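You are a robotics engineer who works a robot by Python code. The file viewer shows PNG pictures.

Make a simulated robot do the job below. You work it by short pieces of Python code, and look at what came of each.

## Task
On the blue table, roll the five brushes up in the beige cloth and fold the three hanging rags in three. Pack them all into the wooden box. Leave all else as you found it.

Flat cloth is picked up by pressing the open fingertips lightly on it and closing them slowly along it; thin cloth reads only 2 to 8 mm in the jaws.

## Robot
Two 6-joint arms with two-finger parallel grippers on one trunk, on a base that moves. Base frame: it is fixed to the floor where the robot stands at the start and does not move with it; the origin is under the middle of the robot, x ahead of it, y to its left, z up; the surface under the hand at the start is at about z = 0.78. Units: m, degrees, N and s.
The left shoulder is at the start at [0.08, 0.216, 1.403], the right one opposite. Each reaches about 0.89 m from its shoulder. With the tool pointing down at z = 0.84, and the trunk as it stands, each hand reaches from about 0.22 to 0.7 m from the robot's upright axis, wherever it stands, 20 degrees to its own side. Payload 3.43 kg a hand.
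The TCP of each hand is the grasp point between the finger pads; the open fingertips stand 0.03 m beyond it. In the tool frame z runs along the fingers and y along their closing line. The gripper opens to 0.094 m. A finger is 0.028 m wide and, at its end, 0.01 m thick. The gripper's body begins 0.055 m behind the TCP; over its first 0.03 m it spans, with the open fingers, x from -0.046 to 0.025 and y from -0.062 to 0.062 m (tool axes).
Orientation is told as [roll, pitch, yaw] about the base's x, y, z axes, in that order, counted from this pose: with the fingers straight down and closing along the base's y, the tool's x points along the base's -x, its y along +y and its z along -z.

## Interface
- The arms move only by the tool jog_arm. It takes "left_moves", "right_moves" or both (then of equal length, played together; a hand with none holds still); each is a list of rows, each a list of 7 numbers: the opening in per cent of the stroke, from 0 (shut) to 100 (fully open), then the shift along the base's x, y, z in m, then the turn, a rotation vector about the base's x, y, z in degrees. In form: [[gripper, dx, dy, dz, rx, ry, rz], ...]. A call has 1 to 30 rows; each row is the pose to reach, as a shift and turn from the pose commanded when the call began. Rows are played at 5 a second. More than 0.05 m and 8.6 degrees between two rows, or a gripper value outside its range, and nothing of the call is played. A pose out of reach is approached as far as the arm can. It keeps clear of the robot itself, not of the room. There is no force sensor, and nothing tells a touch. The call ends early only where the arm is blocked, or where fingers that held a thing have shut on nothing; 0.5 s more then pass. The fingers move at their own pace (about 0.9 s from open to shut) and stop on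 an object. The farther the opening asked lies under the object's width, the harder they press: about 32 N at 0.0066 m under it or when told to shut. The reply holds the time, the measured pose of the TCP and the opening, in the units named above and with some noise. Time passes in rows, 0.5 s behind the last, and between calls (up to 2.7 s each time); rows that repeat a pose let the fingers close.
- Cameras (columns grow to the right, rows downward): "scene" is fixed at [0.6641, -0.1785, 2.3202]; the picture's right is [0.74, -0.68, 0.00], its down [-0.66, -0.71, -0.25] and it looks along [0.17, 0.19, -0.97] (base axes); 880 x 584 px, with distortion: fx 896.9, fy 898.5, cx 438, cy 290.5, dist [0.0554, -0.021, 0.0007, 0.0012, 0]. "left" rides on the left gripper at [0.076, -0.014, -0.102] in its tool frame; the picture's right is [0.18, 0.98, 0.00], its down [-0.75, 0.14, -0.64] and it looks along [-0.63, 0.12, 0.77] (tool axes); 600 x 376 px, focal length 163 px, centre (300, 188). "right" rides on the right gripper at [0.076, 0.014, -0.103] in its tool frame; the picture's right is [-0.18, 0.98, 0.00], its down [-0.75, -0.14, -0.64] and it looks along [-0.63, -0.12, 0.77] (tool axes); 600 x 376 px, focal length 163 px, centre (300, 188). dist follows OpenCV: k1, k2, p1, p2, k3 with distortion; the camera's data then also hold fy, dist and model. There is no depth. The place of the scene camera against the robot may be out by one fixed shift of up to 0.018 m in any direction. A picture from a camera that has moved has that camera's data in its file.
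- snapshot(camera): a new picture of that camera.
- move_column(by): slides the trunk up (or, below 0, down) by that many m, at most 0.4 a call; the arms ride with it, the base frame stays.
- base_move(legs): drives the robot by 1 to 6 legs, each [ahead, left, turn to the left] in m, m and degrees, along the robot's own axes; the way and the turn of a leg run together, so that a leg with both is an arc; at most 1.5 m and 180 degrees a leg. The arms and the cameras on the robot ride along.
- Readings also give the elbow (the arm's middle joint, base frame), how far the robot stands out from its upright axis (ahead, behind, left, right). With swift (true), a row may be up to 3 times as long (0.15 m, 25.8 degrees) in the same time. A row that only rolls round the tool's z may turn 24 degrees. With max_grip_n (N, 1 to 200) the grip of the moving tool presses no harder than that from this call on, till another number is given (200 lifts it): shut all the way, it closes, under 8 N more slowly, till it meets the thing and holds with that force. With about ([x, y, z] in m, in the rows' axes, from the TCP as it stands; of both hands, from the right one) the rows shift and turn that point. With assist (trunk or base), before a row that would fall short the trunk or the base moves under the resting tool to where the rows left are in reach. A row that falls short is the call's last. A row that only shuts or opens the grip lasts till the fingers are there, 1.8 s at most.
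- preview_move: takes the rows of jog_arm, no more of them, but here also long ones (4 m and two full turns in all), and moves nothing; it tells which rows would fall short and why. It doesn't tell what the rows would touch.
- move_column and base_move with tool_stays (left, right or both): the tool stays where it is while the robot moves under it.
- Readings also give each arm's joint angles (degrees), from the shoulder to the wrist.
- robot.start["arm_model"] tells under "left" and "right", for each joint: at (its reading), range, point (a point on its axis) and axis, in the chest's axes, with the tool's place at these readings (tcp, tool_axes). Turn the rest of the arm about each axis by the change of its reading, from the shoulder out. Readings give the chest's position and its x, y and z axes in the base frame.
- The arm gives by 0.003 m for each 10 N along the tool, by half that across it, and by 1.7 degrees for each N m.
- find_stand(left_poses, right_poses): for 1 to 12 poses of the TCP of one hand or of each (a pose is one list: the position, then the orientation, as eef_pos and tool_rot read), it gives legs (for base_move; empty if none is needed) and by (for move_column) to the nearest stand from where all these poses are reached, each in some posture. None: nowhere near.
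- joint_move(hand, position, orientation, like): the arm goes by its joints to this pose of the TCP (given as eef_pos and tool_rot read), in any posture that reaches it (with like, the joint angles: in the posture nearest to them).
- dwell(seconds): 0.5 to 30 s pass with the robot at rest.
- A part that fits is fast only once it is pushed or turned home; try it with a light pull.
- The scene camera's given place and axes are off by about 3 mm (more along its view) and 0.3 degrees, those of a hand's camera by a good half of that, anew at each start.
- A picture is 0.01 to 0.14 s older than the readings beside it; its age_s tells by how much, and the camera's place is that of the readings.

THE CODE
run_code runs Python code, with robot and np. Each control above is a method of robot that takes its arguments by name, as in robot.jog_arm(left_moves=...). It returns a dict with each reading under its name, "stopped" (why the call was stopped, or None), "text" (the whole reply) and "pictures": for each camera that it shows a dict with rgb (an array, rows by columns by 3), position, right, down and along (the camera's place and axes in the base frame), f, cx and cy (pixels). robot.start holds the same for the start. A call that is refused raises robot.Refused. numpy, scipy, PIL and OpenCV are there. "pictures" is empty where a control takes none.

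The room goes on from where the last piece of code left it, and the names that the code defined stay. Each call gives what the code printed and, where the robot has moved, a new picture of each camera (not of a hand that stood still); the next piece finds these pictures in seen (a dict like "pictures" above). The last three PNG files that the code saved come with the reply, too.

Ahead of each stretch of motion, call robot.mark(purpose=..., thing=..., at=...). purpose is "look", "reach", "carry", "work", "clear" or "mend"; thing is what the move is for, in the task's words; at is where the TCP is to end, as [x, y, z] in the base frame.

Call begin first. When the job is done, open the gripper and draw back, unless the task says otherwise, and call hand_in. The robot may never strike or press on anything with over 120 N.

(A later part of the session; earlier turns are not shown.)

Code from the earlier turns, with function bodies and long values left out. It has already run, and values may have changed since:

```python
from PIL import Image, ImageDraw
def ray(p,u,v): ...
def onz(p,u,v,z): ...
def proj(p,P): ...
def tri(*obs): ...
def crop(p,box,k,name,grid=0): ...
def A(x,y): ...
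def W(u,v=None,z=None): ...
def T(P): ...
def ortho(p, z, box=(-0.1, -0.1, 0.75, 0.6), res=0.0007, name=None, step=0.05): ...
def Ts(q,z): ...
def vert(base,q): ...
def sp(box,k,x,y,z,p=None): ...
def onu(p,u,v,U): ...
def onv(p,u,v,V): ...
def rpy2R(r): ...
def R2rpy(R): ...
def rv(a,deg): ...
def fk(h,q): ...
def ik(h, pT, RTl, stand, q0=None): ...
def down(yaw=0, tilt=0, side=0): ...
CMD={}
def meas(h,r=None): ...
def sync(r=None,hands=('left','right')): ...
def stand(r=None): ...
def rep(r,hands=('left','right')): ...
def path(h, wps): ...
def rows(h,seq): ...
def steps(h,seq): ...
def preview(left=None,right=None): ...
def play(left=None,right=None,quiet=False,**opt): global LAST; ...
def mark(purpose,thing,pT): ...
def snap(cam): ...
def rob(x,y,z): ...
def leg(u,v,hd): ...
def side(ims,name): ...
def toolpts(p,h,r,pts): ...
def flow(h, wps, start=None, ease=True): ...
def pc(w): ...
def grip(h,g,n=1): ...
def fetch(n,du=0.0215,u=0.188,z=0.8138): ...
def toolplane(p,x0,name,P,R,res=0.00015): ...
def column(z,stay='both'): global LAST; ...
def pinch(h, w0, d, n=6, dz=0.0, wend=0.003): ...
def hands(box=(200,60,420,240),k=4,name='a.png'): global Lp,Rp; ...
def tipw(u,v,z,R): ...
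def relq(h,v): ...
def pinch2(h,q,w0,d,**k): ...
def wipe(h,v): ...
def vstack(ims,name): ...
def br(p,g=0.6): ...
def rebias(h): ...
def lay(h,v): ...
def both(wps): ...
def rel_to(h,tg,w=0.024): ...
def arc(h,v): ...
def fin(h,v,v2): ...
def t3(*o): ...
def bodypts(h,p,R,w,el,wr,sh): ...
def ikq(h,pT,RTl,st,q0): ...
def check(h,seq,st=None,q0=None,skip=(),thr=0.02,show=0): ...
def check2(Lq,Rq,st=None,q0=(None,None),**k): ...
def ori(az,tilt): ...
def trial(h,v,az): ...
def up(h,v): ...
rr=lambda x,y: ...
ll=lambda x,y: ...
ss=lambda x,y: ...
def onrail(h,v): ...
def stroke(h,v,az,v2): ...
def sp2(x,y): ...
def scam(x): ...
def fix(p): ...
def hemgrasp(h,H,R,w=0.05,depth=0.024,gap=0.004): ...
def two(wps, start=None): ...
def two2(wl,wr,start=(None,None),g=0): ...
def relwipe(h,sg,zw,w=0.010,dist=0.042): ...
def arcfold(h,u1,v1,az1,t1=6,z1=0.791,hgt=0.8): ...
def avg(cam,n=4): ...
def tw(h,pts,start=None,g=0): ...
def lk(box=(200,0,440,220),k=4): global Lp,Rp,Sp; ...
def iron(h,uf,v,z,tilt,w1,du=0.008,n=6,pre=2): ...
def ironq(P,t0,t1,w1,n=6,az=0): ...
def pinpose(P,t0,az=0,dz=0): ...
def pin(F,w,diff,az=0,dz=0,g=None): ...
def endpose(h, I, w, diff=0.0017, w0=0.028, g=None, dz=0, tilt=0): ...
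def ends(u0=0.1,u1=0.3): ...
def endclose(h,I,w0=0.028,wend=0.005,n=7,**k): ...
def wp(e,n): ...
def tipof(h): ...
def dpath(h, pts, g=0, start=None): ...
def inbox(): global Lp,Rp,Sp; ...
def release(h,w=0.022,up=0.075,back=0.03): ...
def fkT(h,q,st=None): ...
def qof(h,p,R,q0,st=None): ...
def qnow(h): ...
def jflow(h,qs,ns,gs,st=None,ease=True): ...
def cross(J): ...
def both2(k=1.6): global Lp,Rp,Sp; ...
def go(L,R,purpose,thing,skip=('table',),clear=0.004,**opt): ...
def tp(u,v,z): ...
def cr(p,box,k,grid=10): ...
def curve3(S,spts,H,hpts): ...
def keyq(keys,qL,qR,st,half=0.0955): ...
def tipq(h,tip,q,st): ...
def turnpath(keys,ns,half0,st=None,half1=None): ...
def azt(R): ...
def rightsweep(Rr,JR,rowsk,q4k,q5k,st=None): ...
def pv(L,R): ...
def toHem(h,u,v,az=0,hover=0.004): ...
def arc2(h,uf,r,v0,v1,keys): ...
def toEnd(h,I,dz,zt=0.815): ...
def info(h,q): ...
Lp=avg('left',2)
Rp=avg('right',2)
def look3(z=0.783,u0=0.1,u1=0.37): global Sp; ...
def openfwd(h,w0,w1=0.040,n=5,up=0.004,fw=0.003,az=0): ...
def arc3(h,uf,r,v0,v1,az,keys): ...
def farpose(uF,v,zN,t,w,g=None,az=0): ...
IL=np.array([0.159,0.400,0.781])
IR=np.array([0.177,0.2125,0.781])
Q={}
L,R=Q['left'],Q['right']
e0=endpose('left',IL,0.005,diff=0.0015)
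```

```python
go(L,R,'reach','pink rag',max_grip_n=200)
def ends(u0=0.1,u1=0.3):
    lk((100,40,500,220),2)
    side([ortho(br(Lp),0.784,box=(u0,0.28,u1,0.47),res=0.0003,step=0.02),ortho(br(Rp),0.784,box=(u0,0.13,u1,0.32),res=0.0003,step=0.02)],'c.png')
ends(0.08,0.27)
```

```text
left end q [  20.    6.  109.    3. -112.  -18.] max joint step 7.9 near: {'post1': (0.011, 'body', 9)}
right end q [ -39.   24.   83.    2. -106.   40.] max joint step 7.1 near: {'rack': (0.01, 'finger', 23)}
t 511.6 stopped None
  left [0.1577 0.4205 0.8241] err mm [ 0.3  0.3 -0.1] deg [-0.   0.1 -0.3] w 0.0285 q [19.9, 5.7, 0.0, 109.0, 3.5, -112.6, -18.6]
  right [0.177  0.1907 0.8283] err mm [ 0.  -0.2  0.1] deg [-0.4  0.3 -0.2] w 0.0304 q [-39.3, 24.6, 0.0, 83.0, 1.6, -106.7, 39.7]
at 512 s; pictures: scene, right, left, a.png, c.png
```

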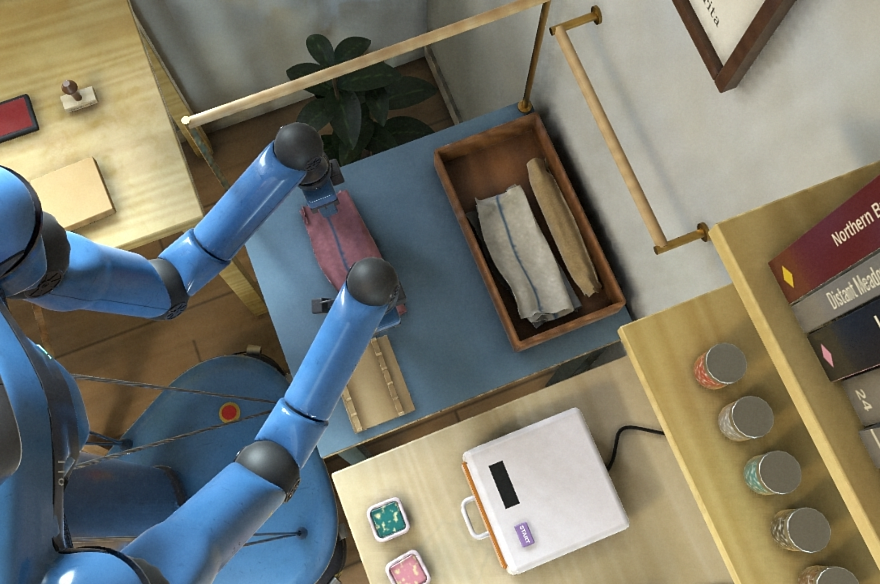

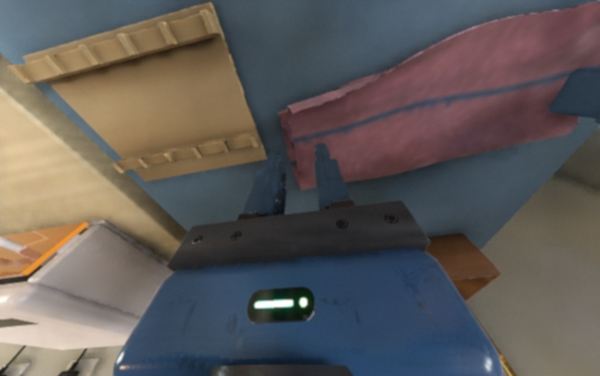

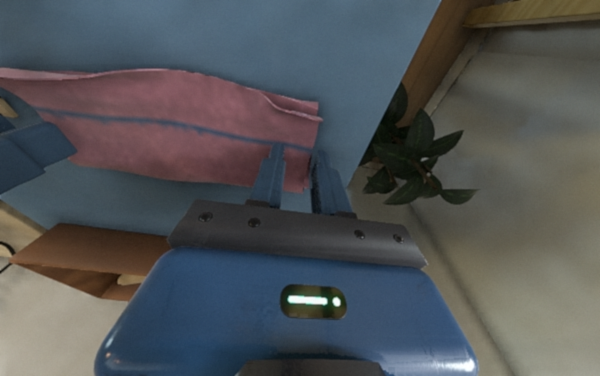

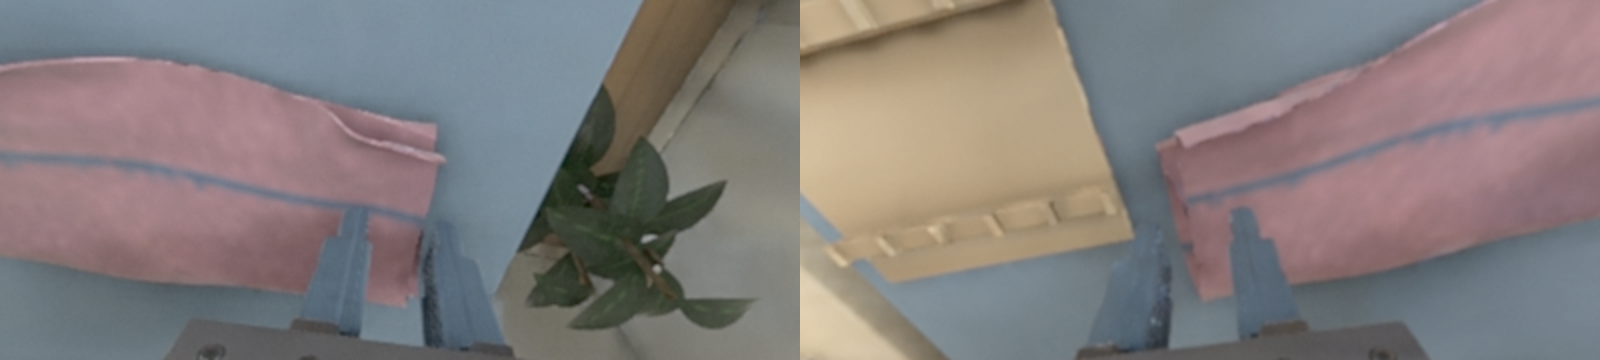

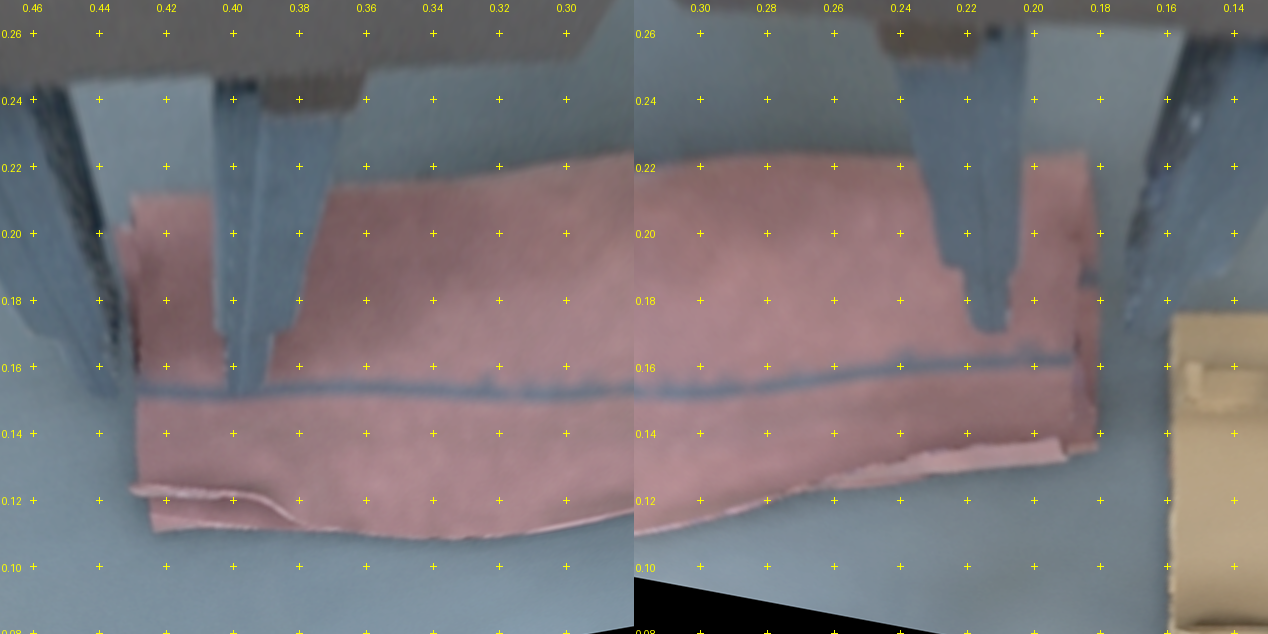

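```python
IL=np.array([0.159,0.399,0.781]); IR=np.array([0.177,0.214,0.781]); Q={}
for h,I,w0 in (('left',IL,0.0285),('right',IR,0.0305)):
    e1=endpose(h,I,w0,diff=0.0013,w0=w0,dz=0.005); e0=endpose(h,I,w0,diff=0.0013,w0=w0)
    Q[h]=flow(h,[(e1[0],e1[1],e1[2],2),(e0[0],e0[1],e0[2],2)])+endclose(h,I,w0=w0,diff=0.0013,n=8)
go(Q['left'],Q['right'],'reach','pink rag',clear=0.003,max_grip_n=15)
ends(0.08,0.27)
```

```text
left end q [  17.    6.  106.    2. -113.  -16.] max joint step 1.9 near: {}
right end q [ -41.   26.   78.    1. -103.   41.] max joint step 1.5 near: {'rack': (0.011, 'finger', 1)}
t 515.0 stopped None
  left [0.1589 0.4073 0.8127] err mm [-0.1 -0.2  2. ] deg [ 0. -0. -0.] w 0.0094 q [17.3, 6.4, 0.0, 105.9, 2.0, -112.9, -16.3]
  right [0.1765 0.2052 0.8156] err mm [-0.5 -0.3  4.9] deg [ 0.1  0.1 -0. ] w 0.0059 q [-40.5, 25.9, 0.0, 78.5, 1.6, -103.3, 40.6]
at 515 s; pictures: scene, right, left, a.png, c.png
```

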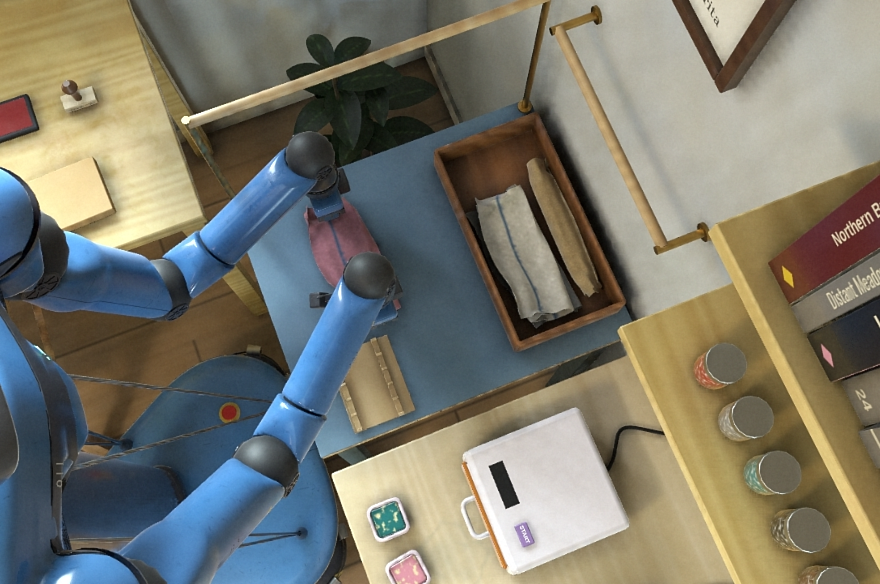

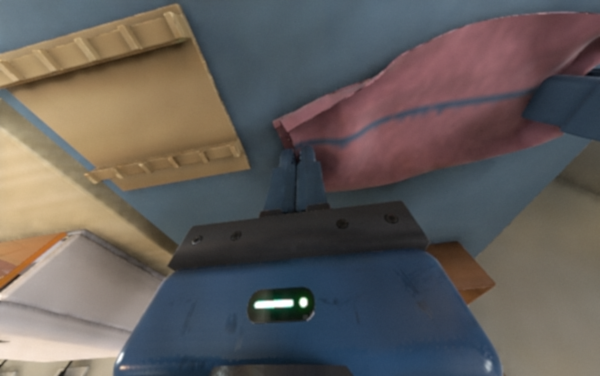

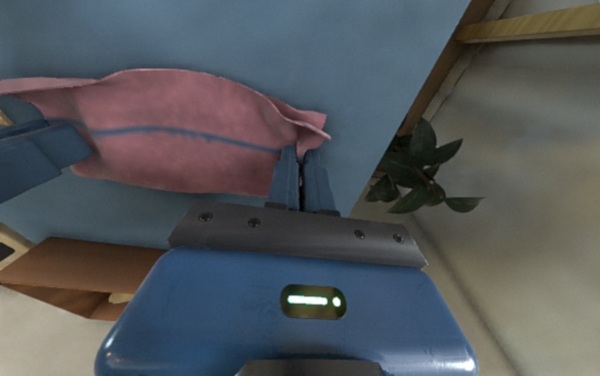

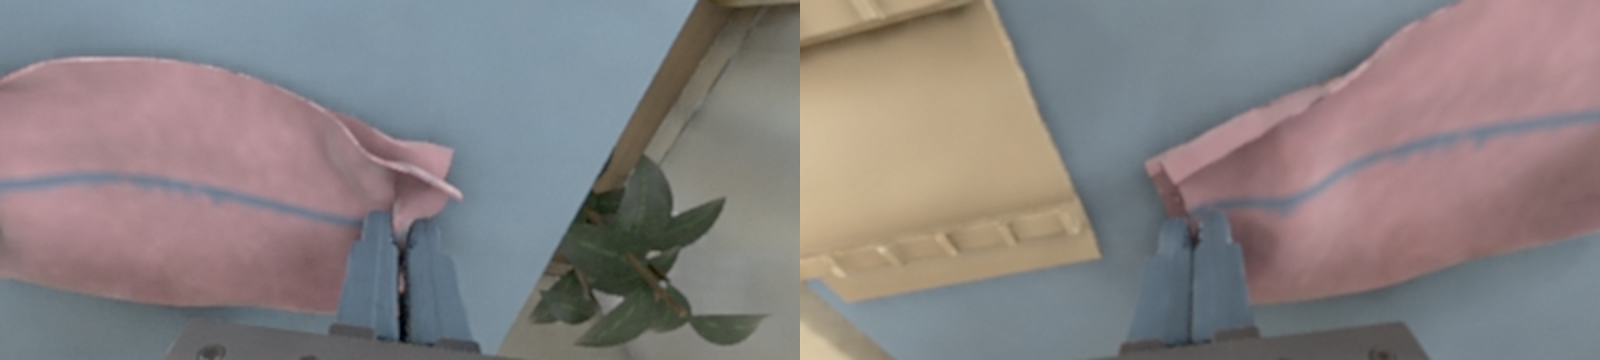

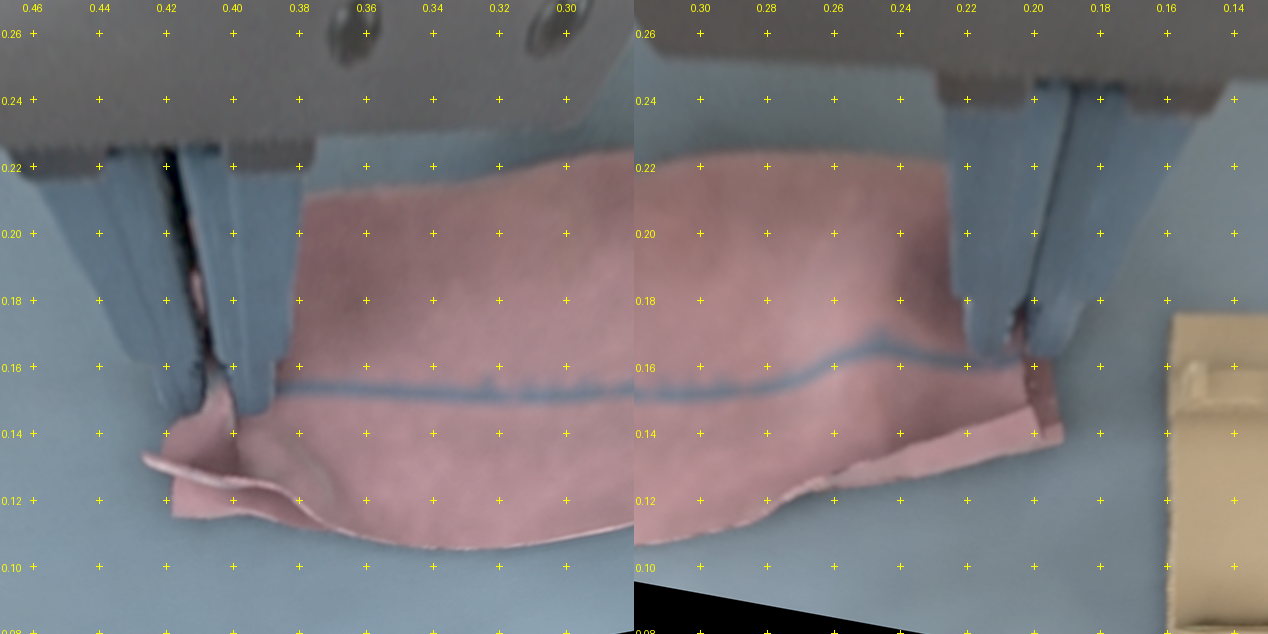

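```python
Rp=avg('right',4); Lp=avg('left',4)
side([cr(br(Rp,0.5),(260,100,380,200),9),cr(br(Lp,0.5),(0,70,120,170),7)],'a.png')
print(robot.snapshot(camera='scene').keys())
```

```text
dict_keys(['stopped', 'text', 'taken', 'pictures'])
at 515 s; pictures: a.png
```

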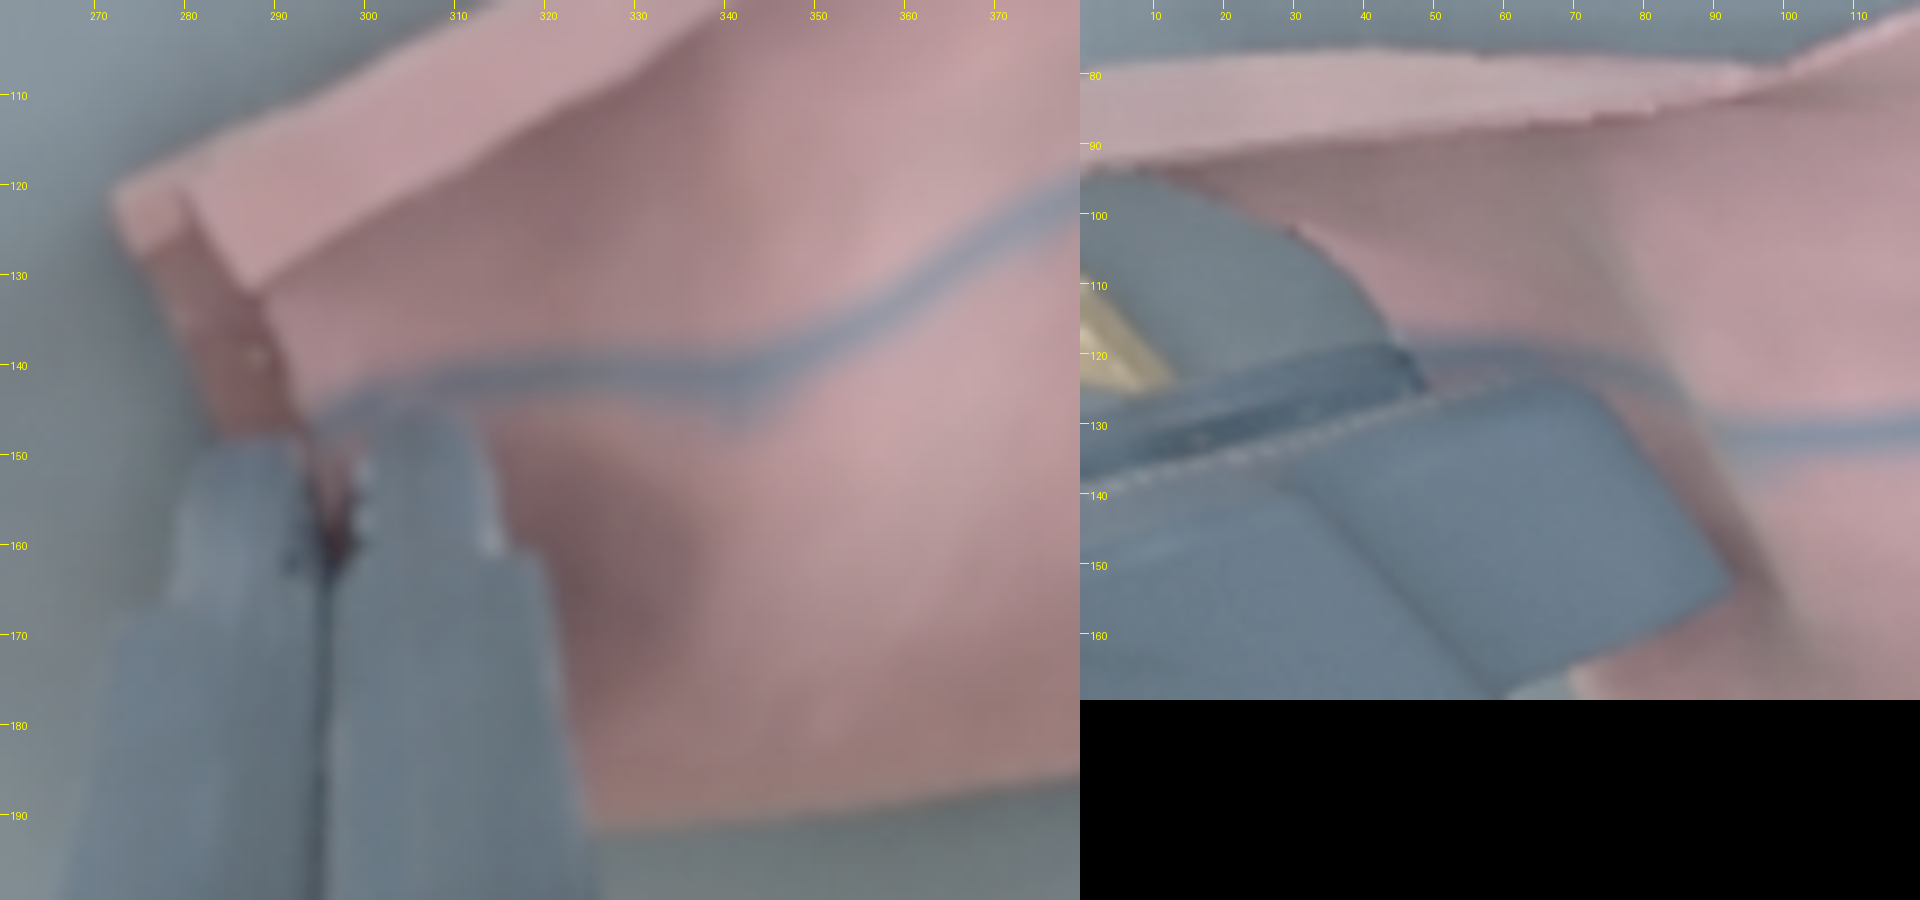

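```python
print(tipof('left'),tipof('right'))
L=dpath('left',[(0.162,0.406,0.795,4,-2,0,3),(0.172,0.403,0.811,8,-2,0,3)])
R=dpath('right',[(0.178,0.205,0.795,2,2,0,3),(0.184,0.200,0.811,5,2,0,3)])
go(L,R,'carry','pink rag',max_grip_n=15)
lk((100,40,500,220),2); 
vstack([Image.fromarray(br(p)['rgb']).crop(b).resize((1600,800),Image.BICUBIC) for p,b in ((Lp,(0,20,400,220)),(Rp,(200,20,600,220)))],'c.png')
```

```text
[0.159  0.4065 0.7807] [0.177  0.2065 0.7808]
left end q [  18.    5.  113.    5. -111.  -16.] max joint step 1.5 near: {}
right end q [ -41.   24.   85.   -2. -105.   40.] max joint step 1.5 near: {}
t 516.7 stopped None
  left [0.1674 0.4038 0.8413] err mm [-0.4 -0.3  0.6] deg [-0.3 -0.1 -0.2] w 0.009 q [17.9, 4.5, 0.0, 113.3, 4.9, -110.7, -15.7]
  right [0.1811 0.1989 0.8418] err mm [-0.2 -0.1  0.9] deg [-0.3  0.1 -0.1] w 0.0027 q [-41.1, 24.2, 0.0, 85.9, -2.0, -105.3, 40.4]
at 517 s; pictures: scene, right, left, a.png, c.png
```

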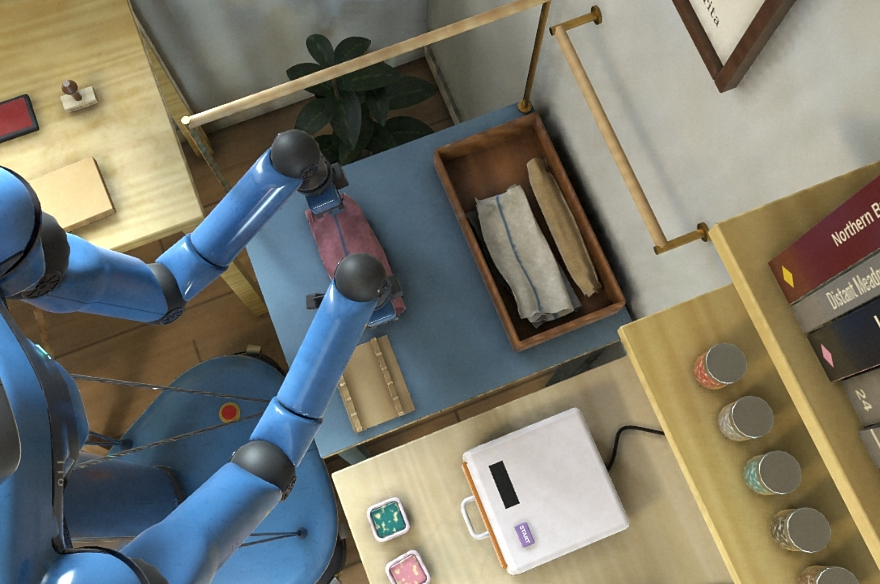

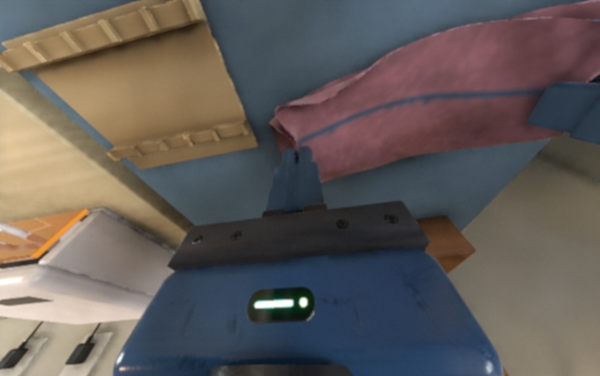

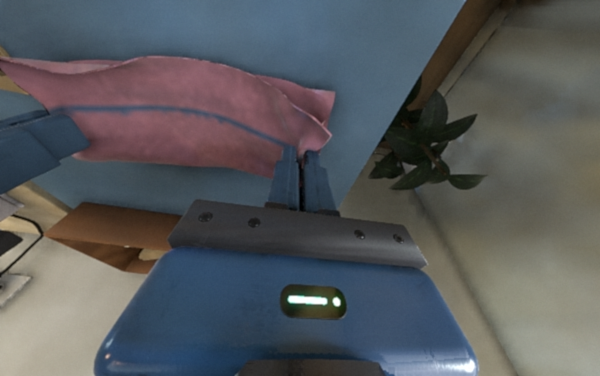

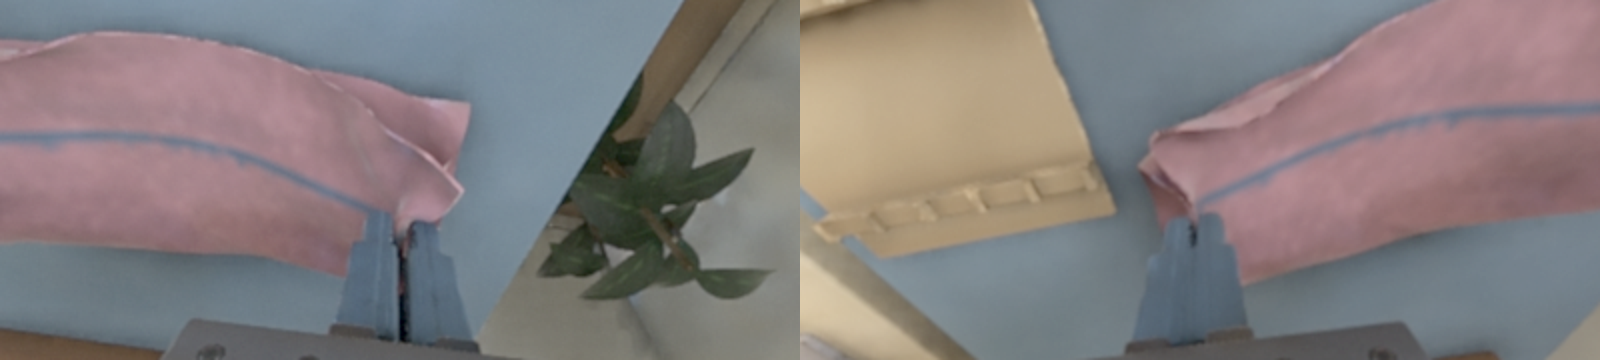

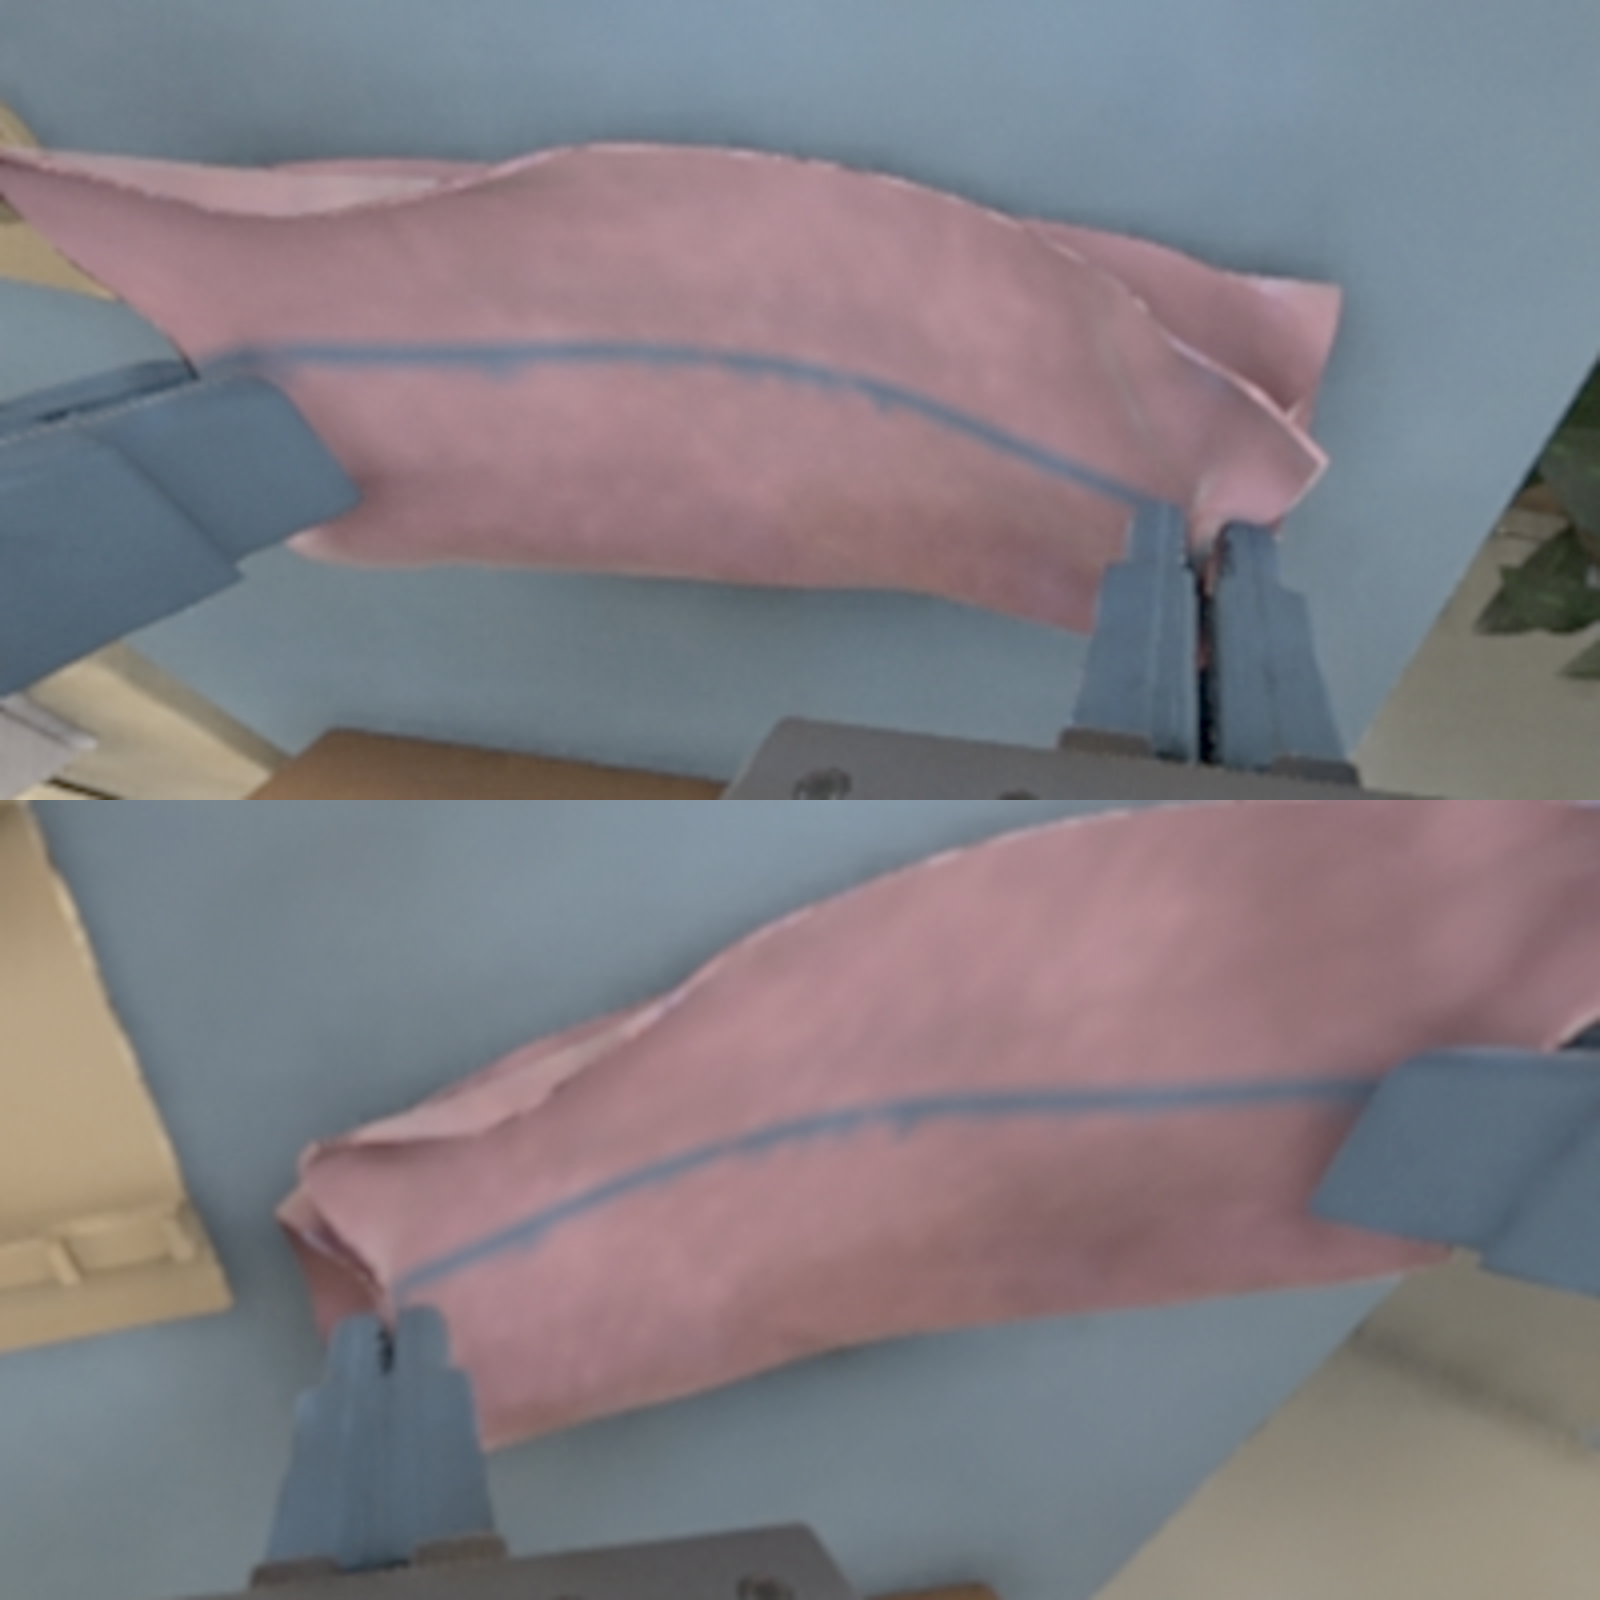

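```python
Rp=avg('right',4); Lp=avg('left',4); Sp=avg('scene',4)
side([cr(br(Lp,0.5),(270,75,350,185),8),cr(br(Rp,0.5),(520,0,600,110),8),cr(br(Sp),(290,185,370,295),8)],'a.png')
for z in (0.783,0.79,0.80,0.81): print(z,T(onz(Lp,334.5,92,z)).round(3),T(onz(Sp,305,209,z)).round(3))
print(t3((Lp,334.5,92),(Sp,305,209)))
```

```text
0.783 [0.119 0.42  0.783] [0.119 0.425 0.783]
0.79 [0.117 0.419 0.79 ] [0.119 0.422 0.79 ]
0.8 [0.114 0.417 0.8  ] [0.119 0.418 0.8  ]
0.81 [0.112 0.415 0.81 ] [0.12  0.415 0.81 ]
(array([0.1181, 0.4201, 0.7912]), [0.002, 0.002])
at 517 s; pictures: a.png
```

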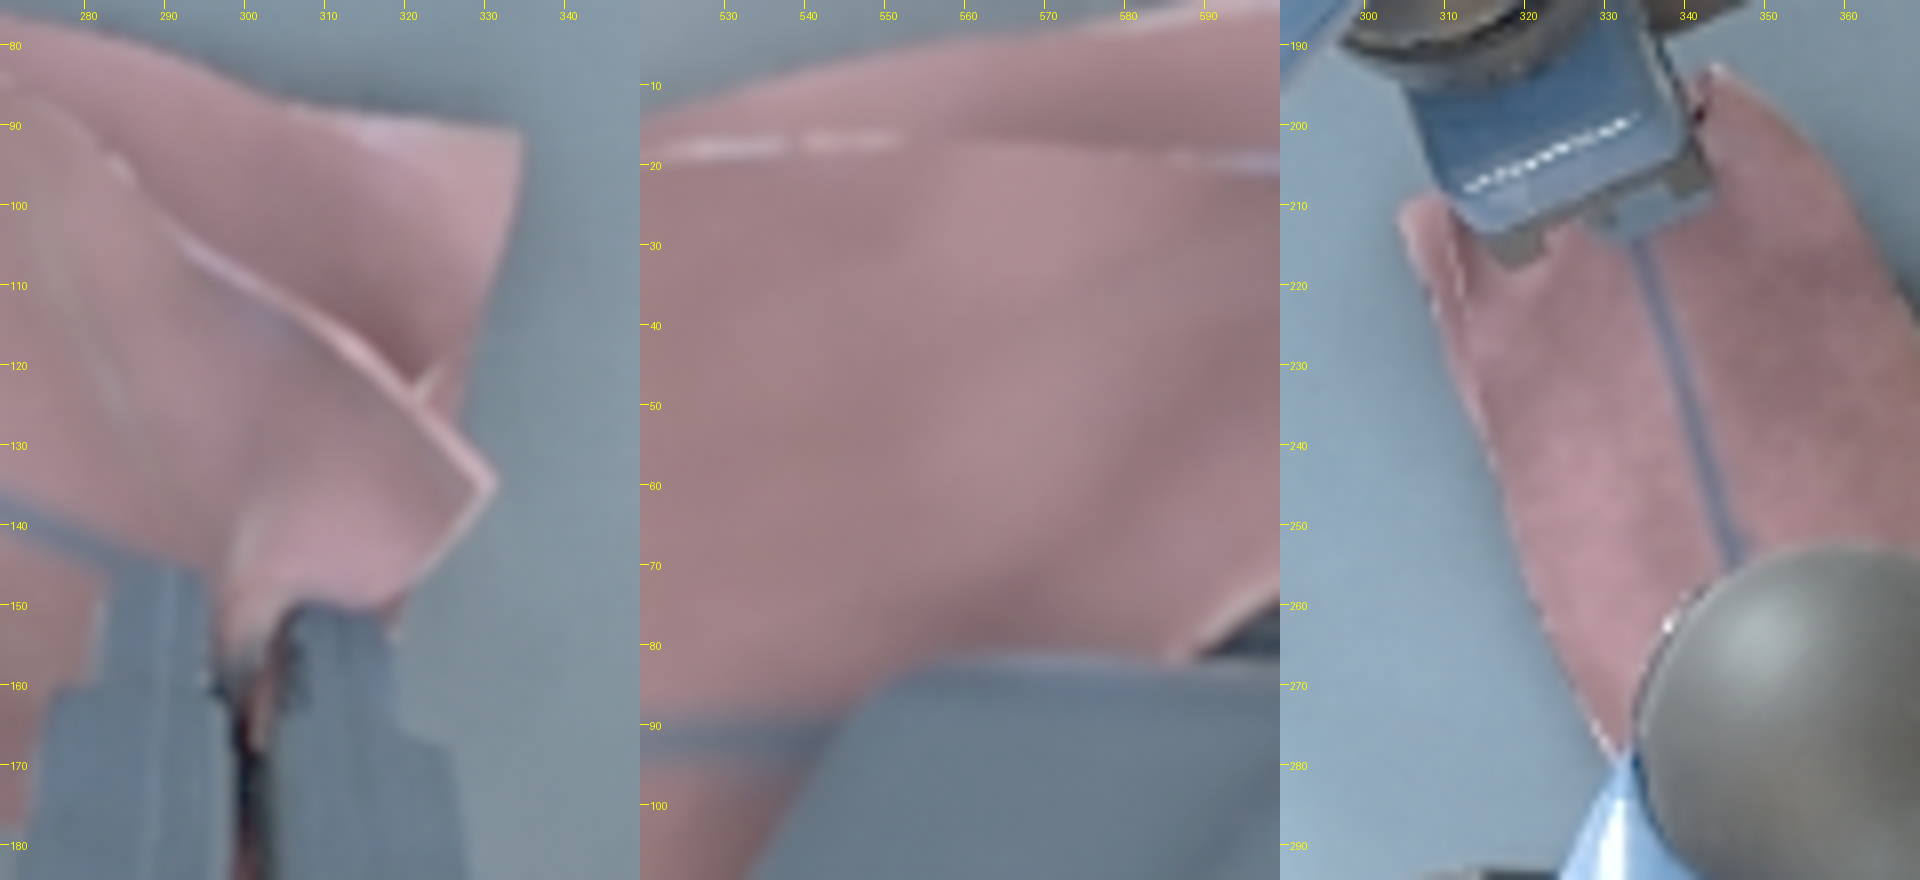

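```python
L=dpath('left',[(0.176,0.401,0.828,11,-2,0,4)])
R=dpath('right',[(0.187,0.198,0.828,7,2,0,4)])
go(L,R,'carry','pink rag',max_grip_n=15)
Rp=avg('right',3); Lp=avg('left',3); Sp=avg('scene',3)
side([cr(br(Lp,0.5),(250,55,370,185),7),cr(br(Rp,0.5),(250,70,370,200),7)],'a.png')
cr(br(Sp),(280,170,420,340),6).save('b.png')
```

```text
left end q [  18.    4.  116.    6. -111.  -15.] max joint step 0.9 near: {}
right end q [ -41.   24.   89.   -3. -106.   40.] max joint step 0.9 near: {}
t 518.0 stopped None
  left [0.1701 0.4017 0.8577] err mm [-0.1 -0.3  0.3] deg [-0.1 -0.1 -0.3] w 0.009 q [17.9, 4.2, 0.0, 116.5, 5.7, -110.7, -15.3]
  right [0.1825 0.1969 0.8585] err mm [-0.8 -0.   0.7] deg [-0.1  0.4  0. ] w 0.0027 q [-41.2, 24.1, 0.0, 89.1, -3.0, -107.0, 40.0]
at 518 s; pictures: scene, right, left, a.png, b.png
```

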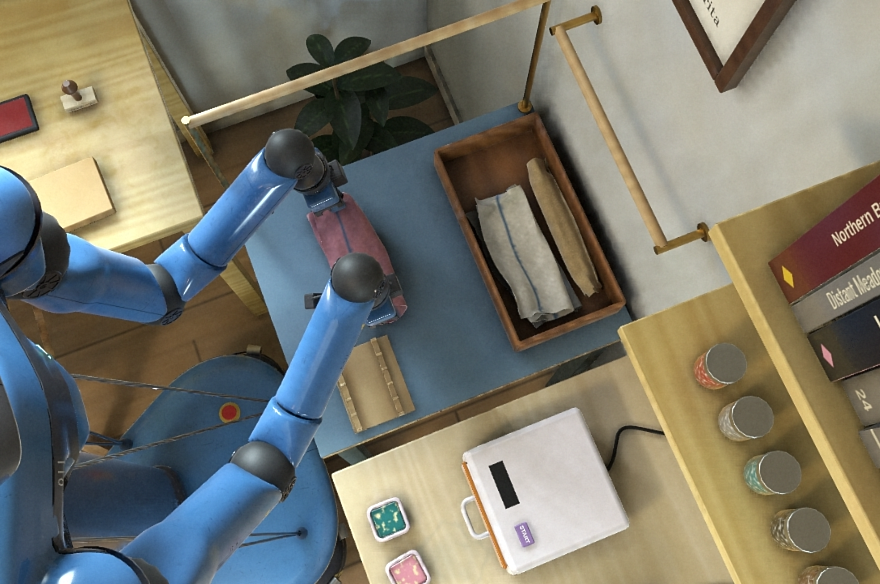

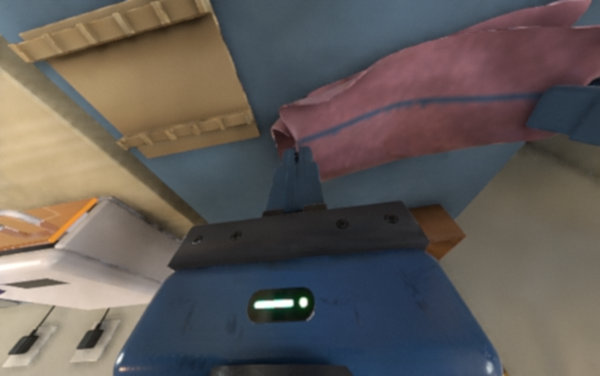

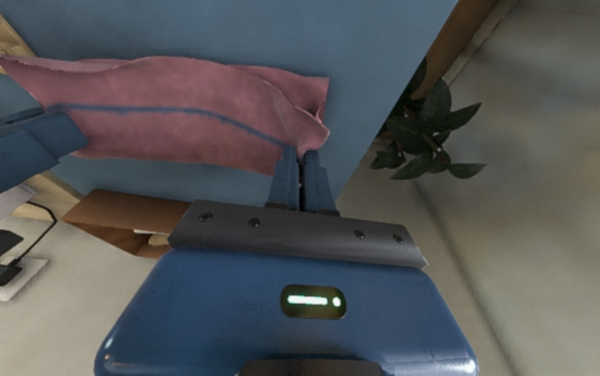

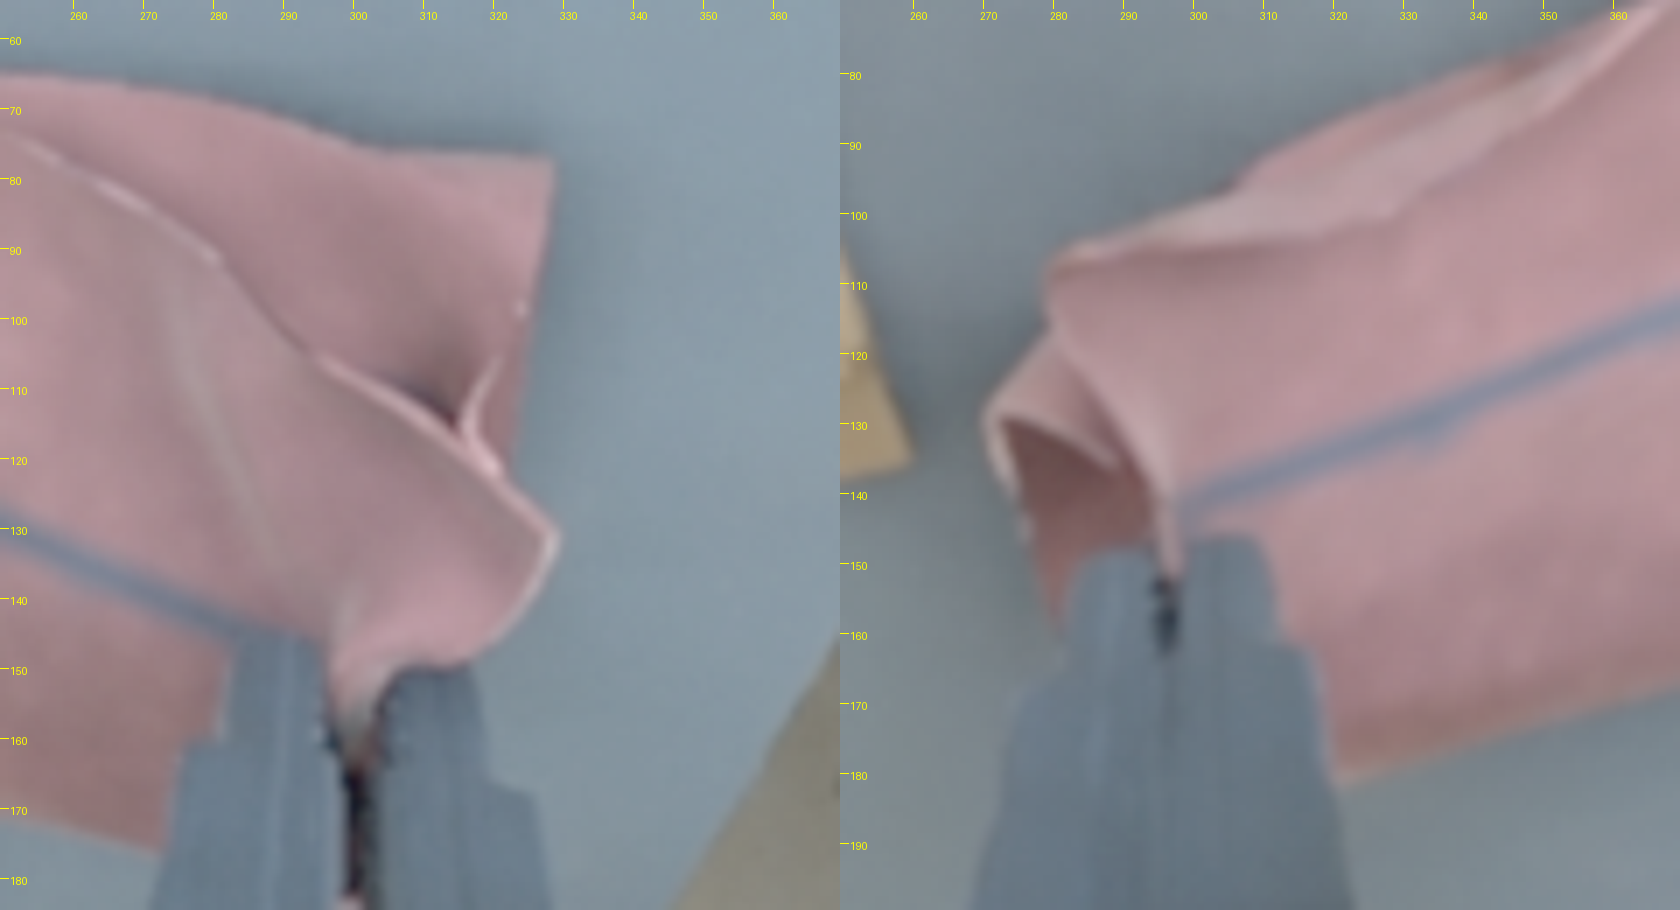

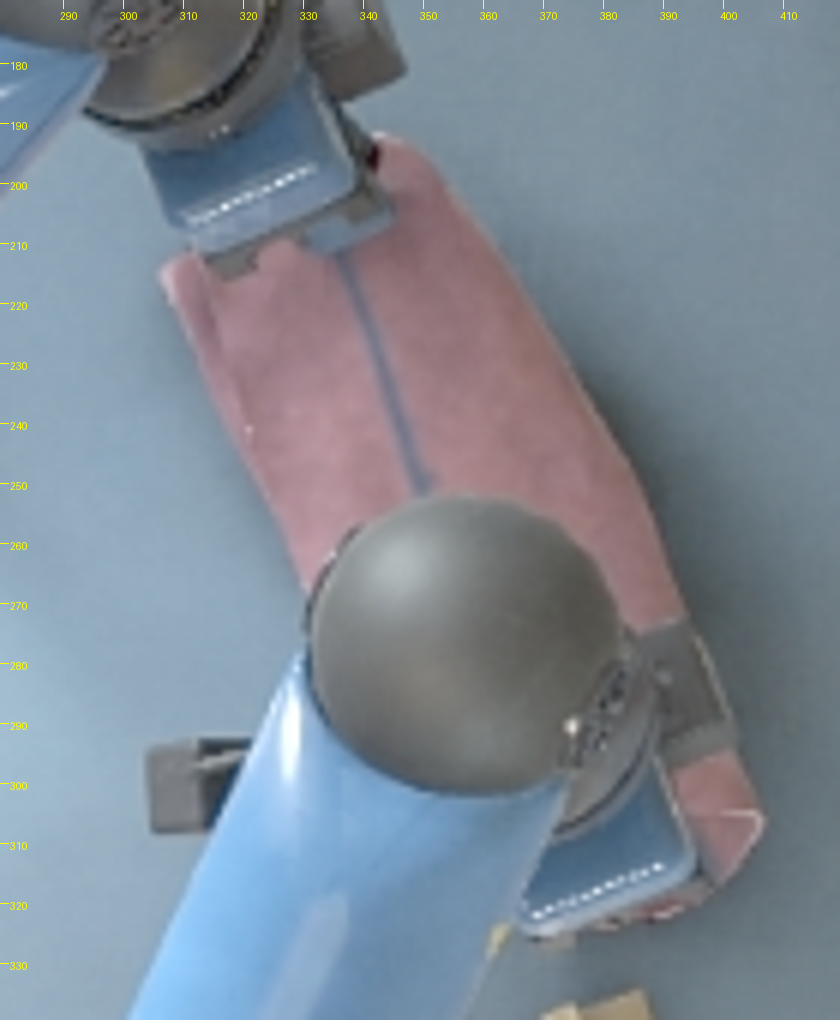

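```python
print(t3((Lp,328.5,77.5),(Sp,306.3,214)))
side([cr(br(Rp,0.5),(480,0,600,150),7),cr(br(Lp,0.5),(280,90,350,200),9)],'a.png')
print(tipof('left'))
print(t3((Lp,328.5,77.5),(Rp,590,2)))
```

```text
(array([0.1179, 0.4113, 0.792 ]), [0.0007, 0.0007])
[0.176 0.401 0.828]
(array([0.1208, 0.4108, 0.7948]), [0.0041, 0.0041])
at 518 s; pictures: a.png
```

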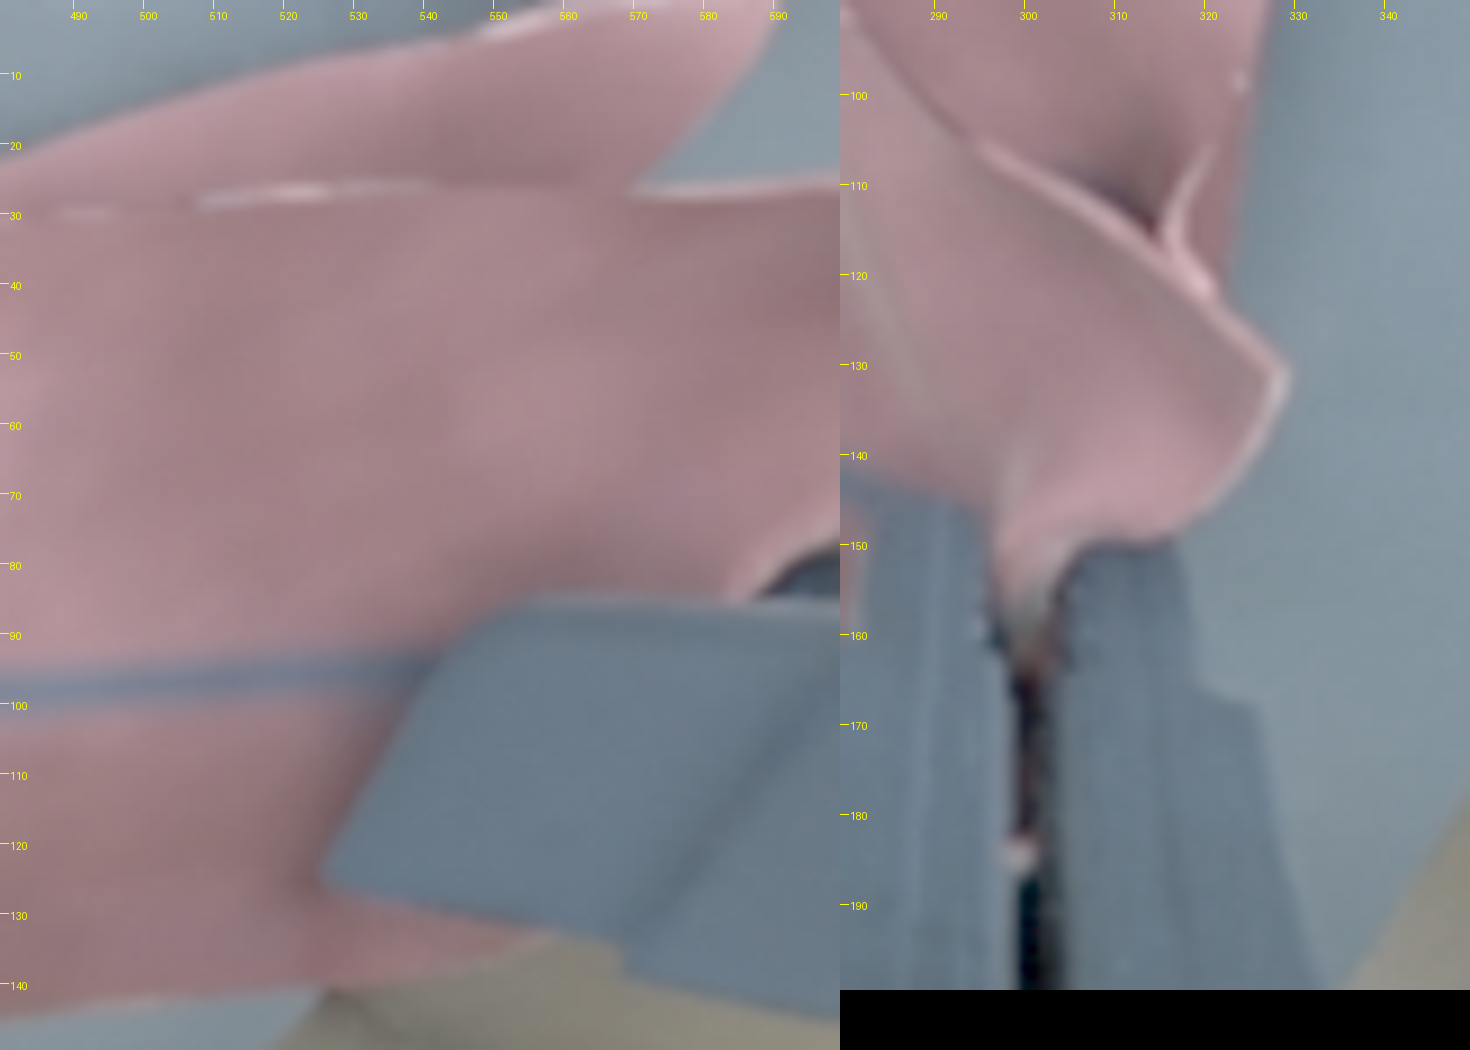

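```python
L=dpath('left',[(0.167,0.405,0.803,6,-2,0,3),(0.160,0.407,0.7875,2,-2,0,4)])
R=dpath('right',[(0.182,0.199,0.805,4,2,0,3),(0.178,0.200,0.790,2,2,0,4)])
go(L,R,'mend','pink rag',max_grip_n=15)
p,Rm=CMD['left']
L=[(p+[0,0.002,0.001],Rm,pc(0.016)),(p+[0,0.005,0.002],Rm,pc(0.026)),(p+[0,0.007,0.004],Rm,pc(0.036)),(p+[0,0.008,0.008],down(0,3,-2),pc(0.040)),(p+[0,0.008,0.011],down(0,4,-2),pc(0.040))]
go(L,None,'mend','pink rag')
ends(0.08,0.27)
cr(br(avg('left',3),0.5),(230,80,370,200),9).save('a.png')
```

```text
left end q [  18.    5.  108.    3. -112.  -16.] max joint step 1.8 near: {}
right end q [ -40.   24.   82.    0. -103.   40.] max joint step 1.6 near: {}
t 520.0 stopped None
  left [0.1589 0.4082 0.8172] err mm [-0.   0.2 -0.3] deg [-0.1 -0.2 -0.1] w 0.009 q [17.9, 5.3, 0.0, 108.1, 2.8, -112.0, -16.6]
  right [0.1767 0.1994 0.8209] err mm [-0.2  0.5  0.9] deg [-0.2  0.1 -0. ] w 0.0027 q [-40.6, 24.3, 0.0, 82.1, 0.1, -103.7, 40.5]
left end q [  19.    5.  110.    3. -112.  -18.] max joint step 1.1 near: {}
t 521.4 stopped None
  left [0.1588 0.4158 0.8283] err mm [-0.2 -0.3 -0.2] deg [ 0.  -0.1 -0.1] w 0.0398 q [19.3, 5.2, 0.0, 110.3, 3.5, -112.2, -17.7]
at 521 s; pictures: scene, right, left, c.png, a.png
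```

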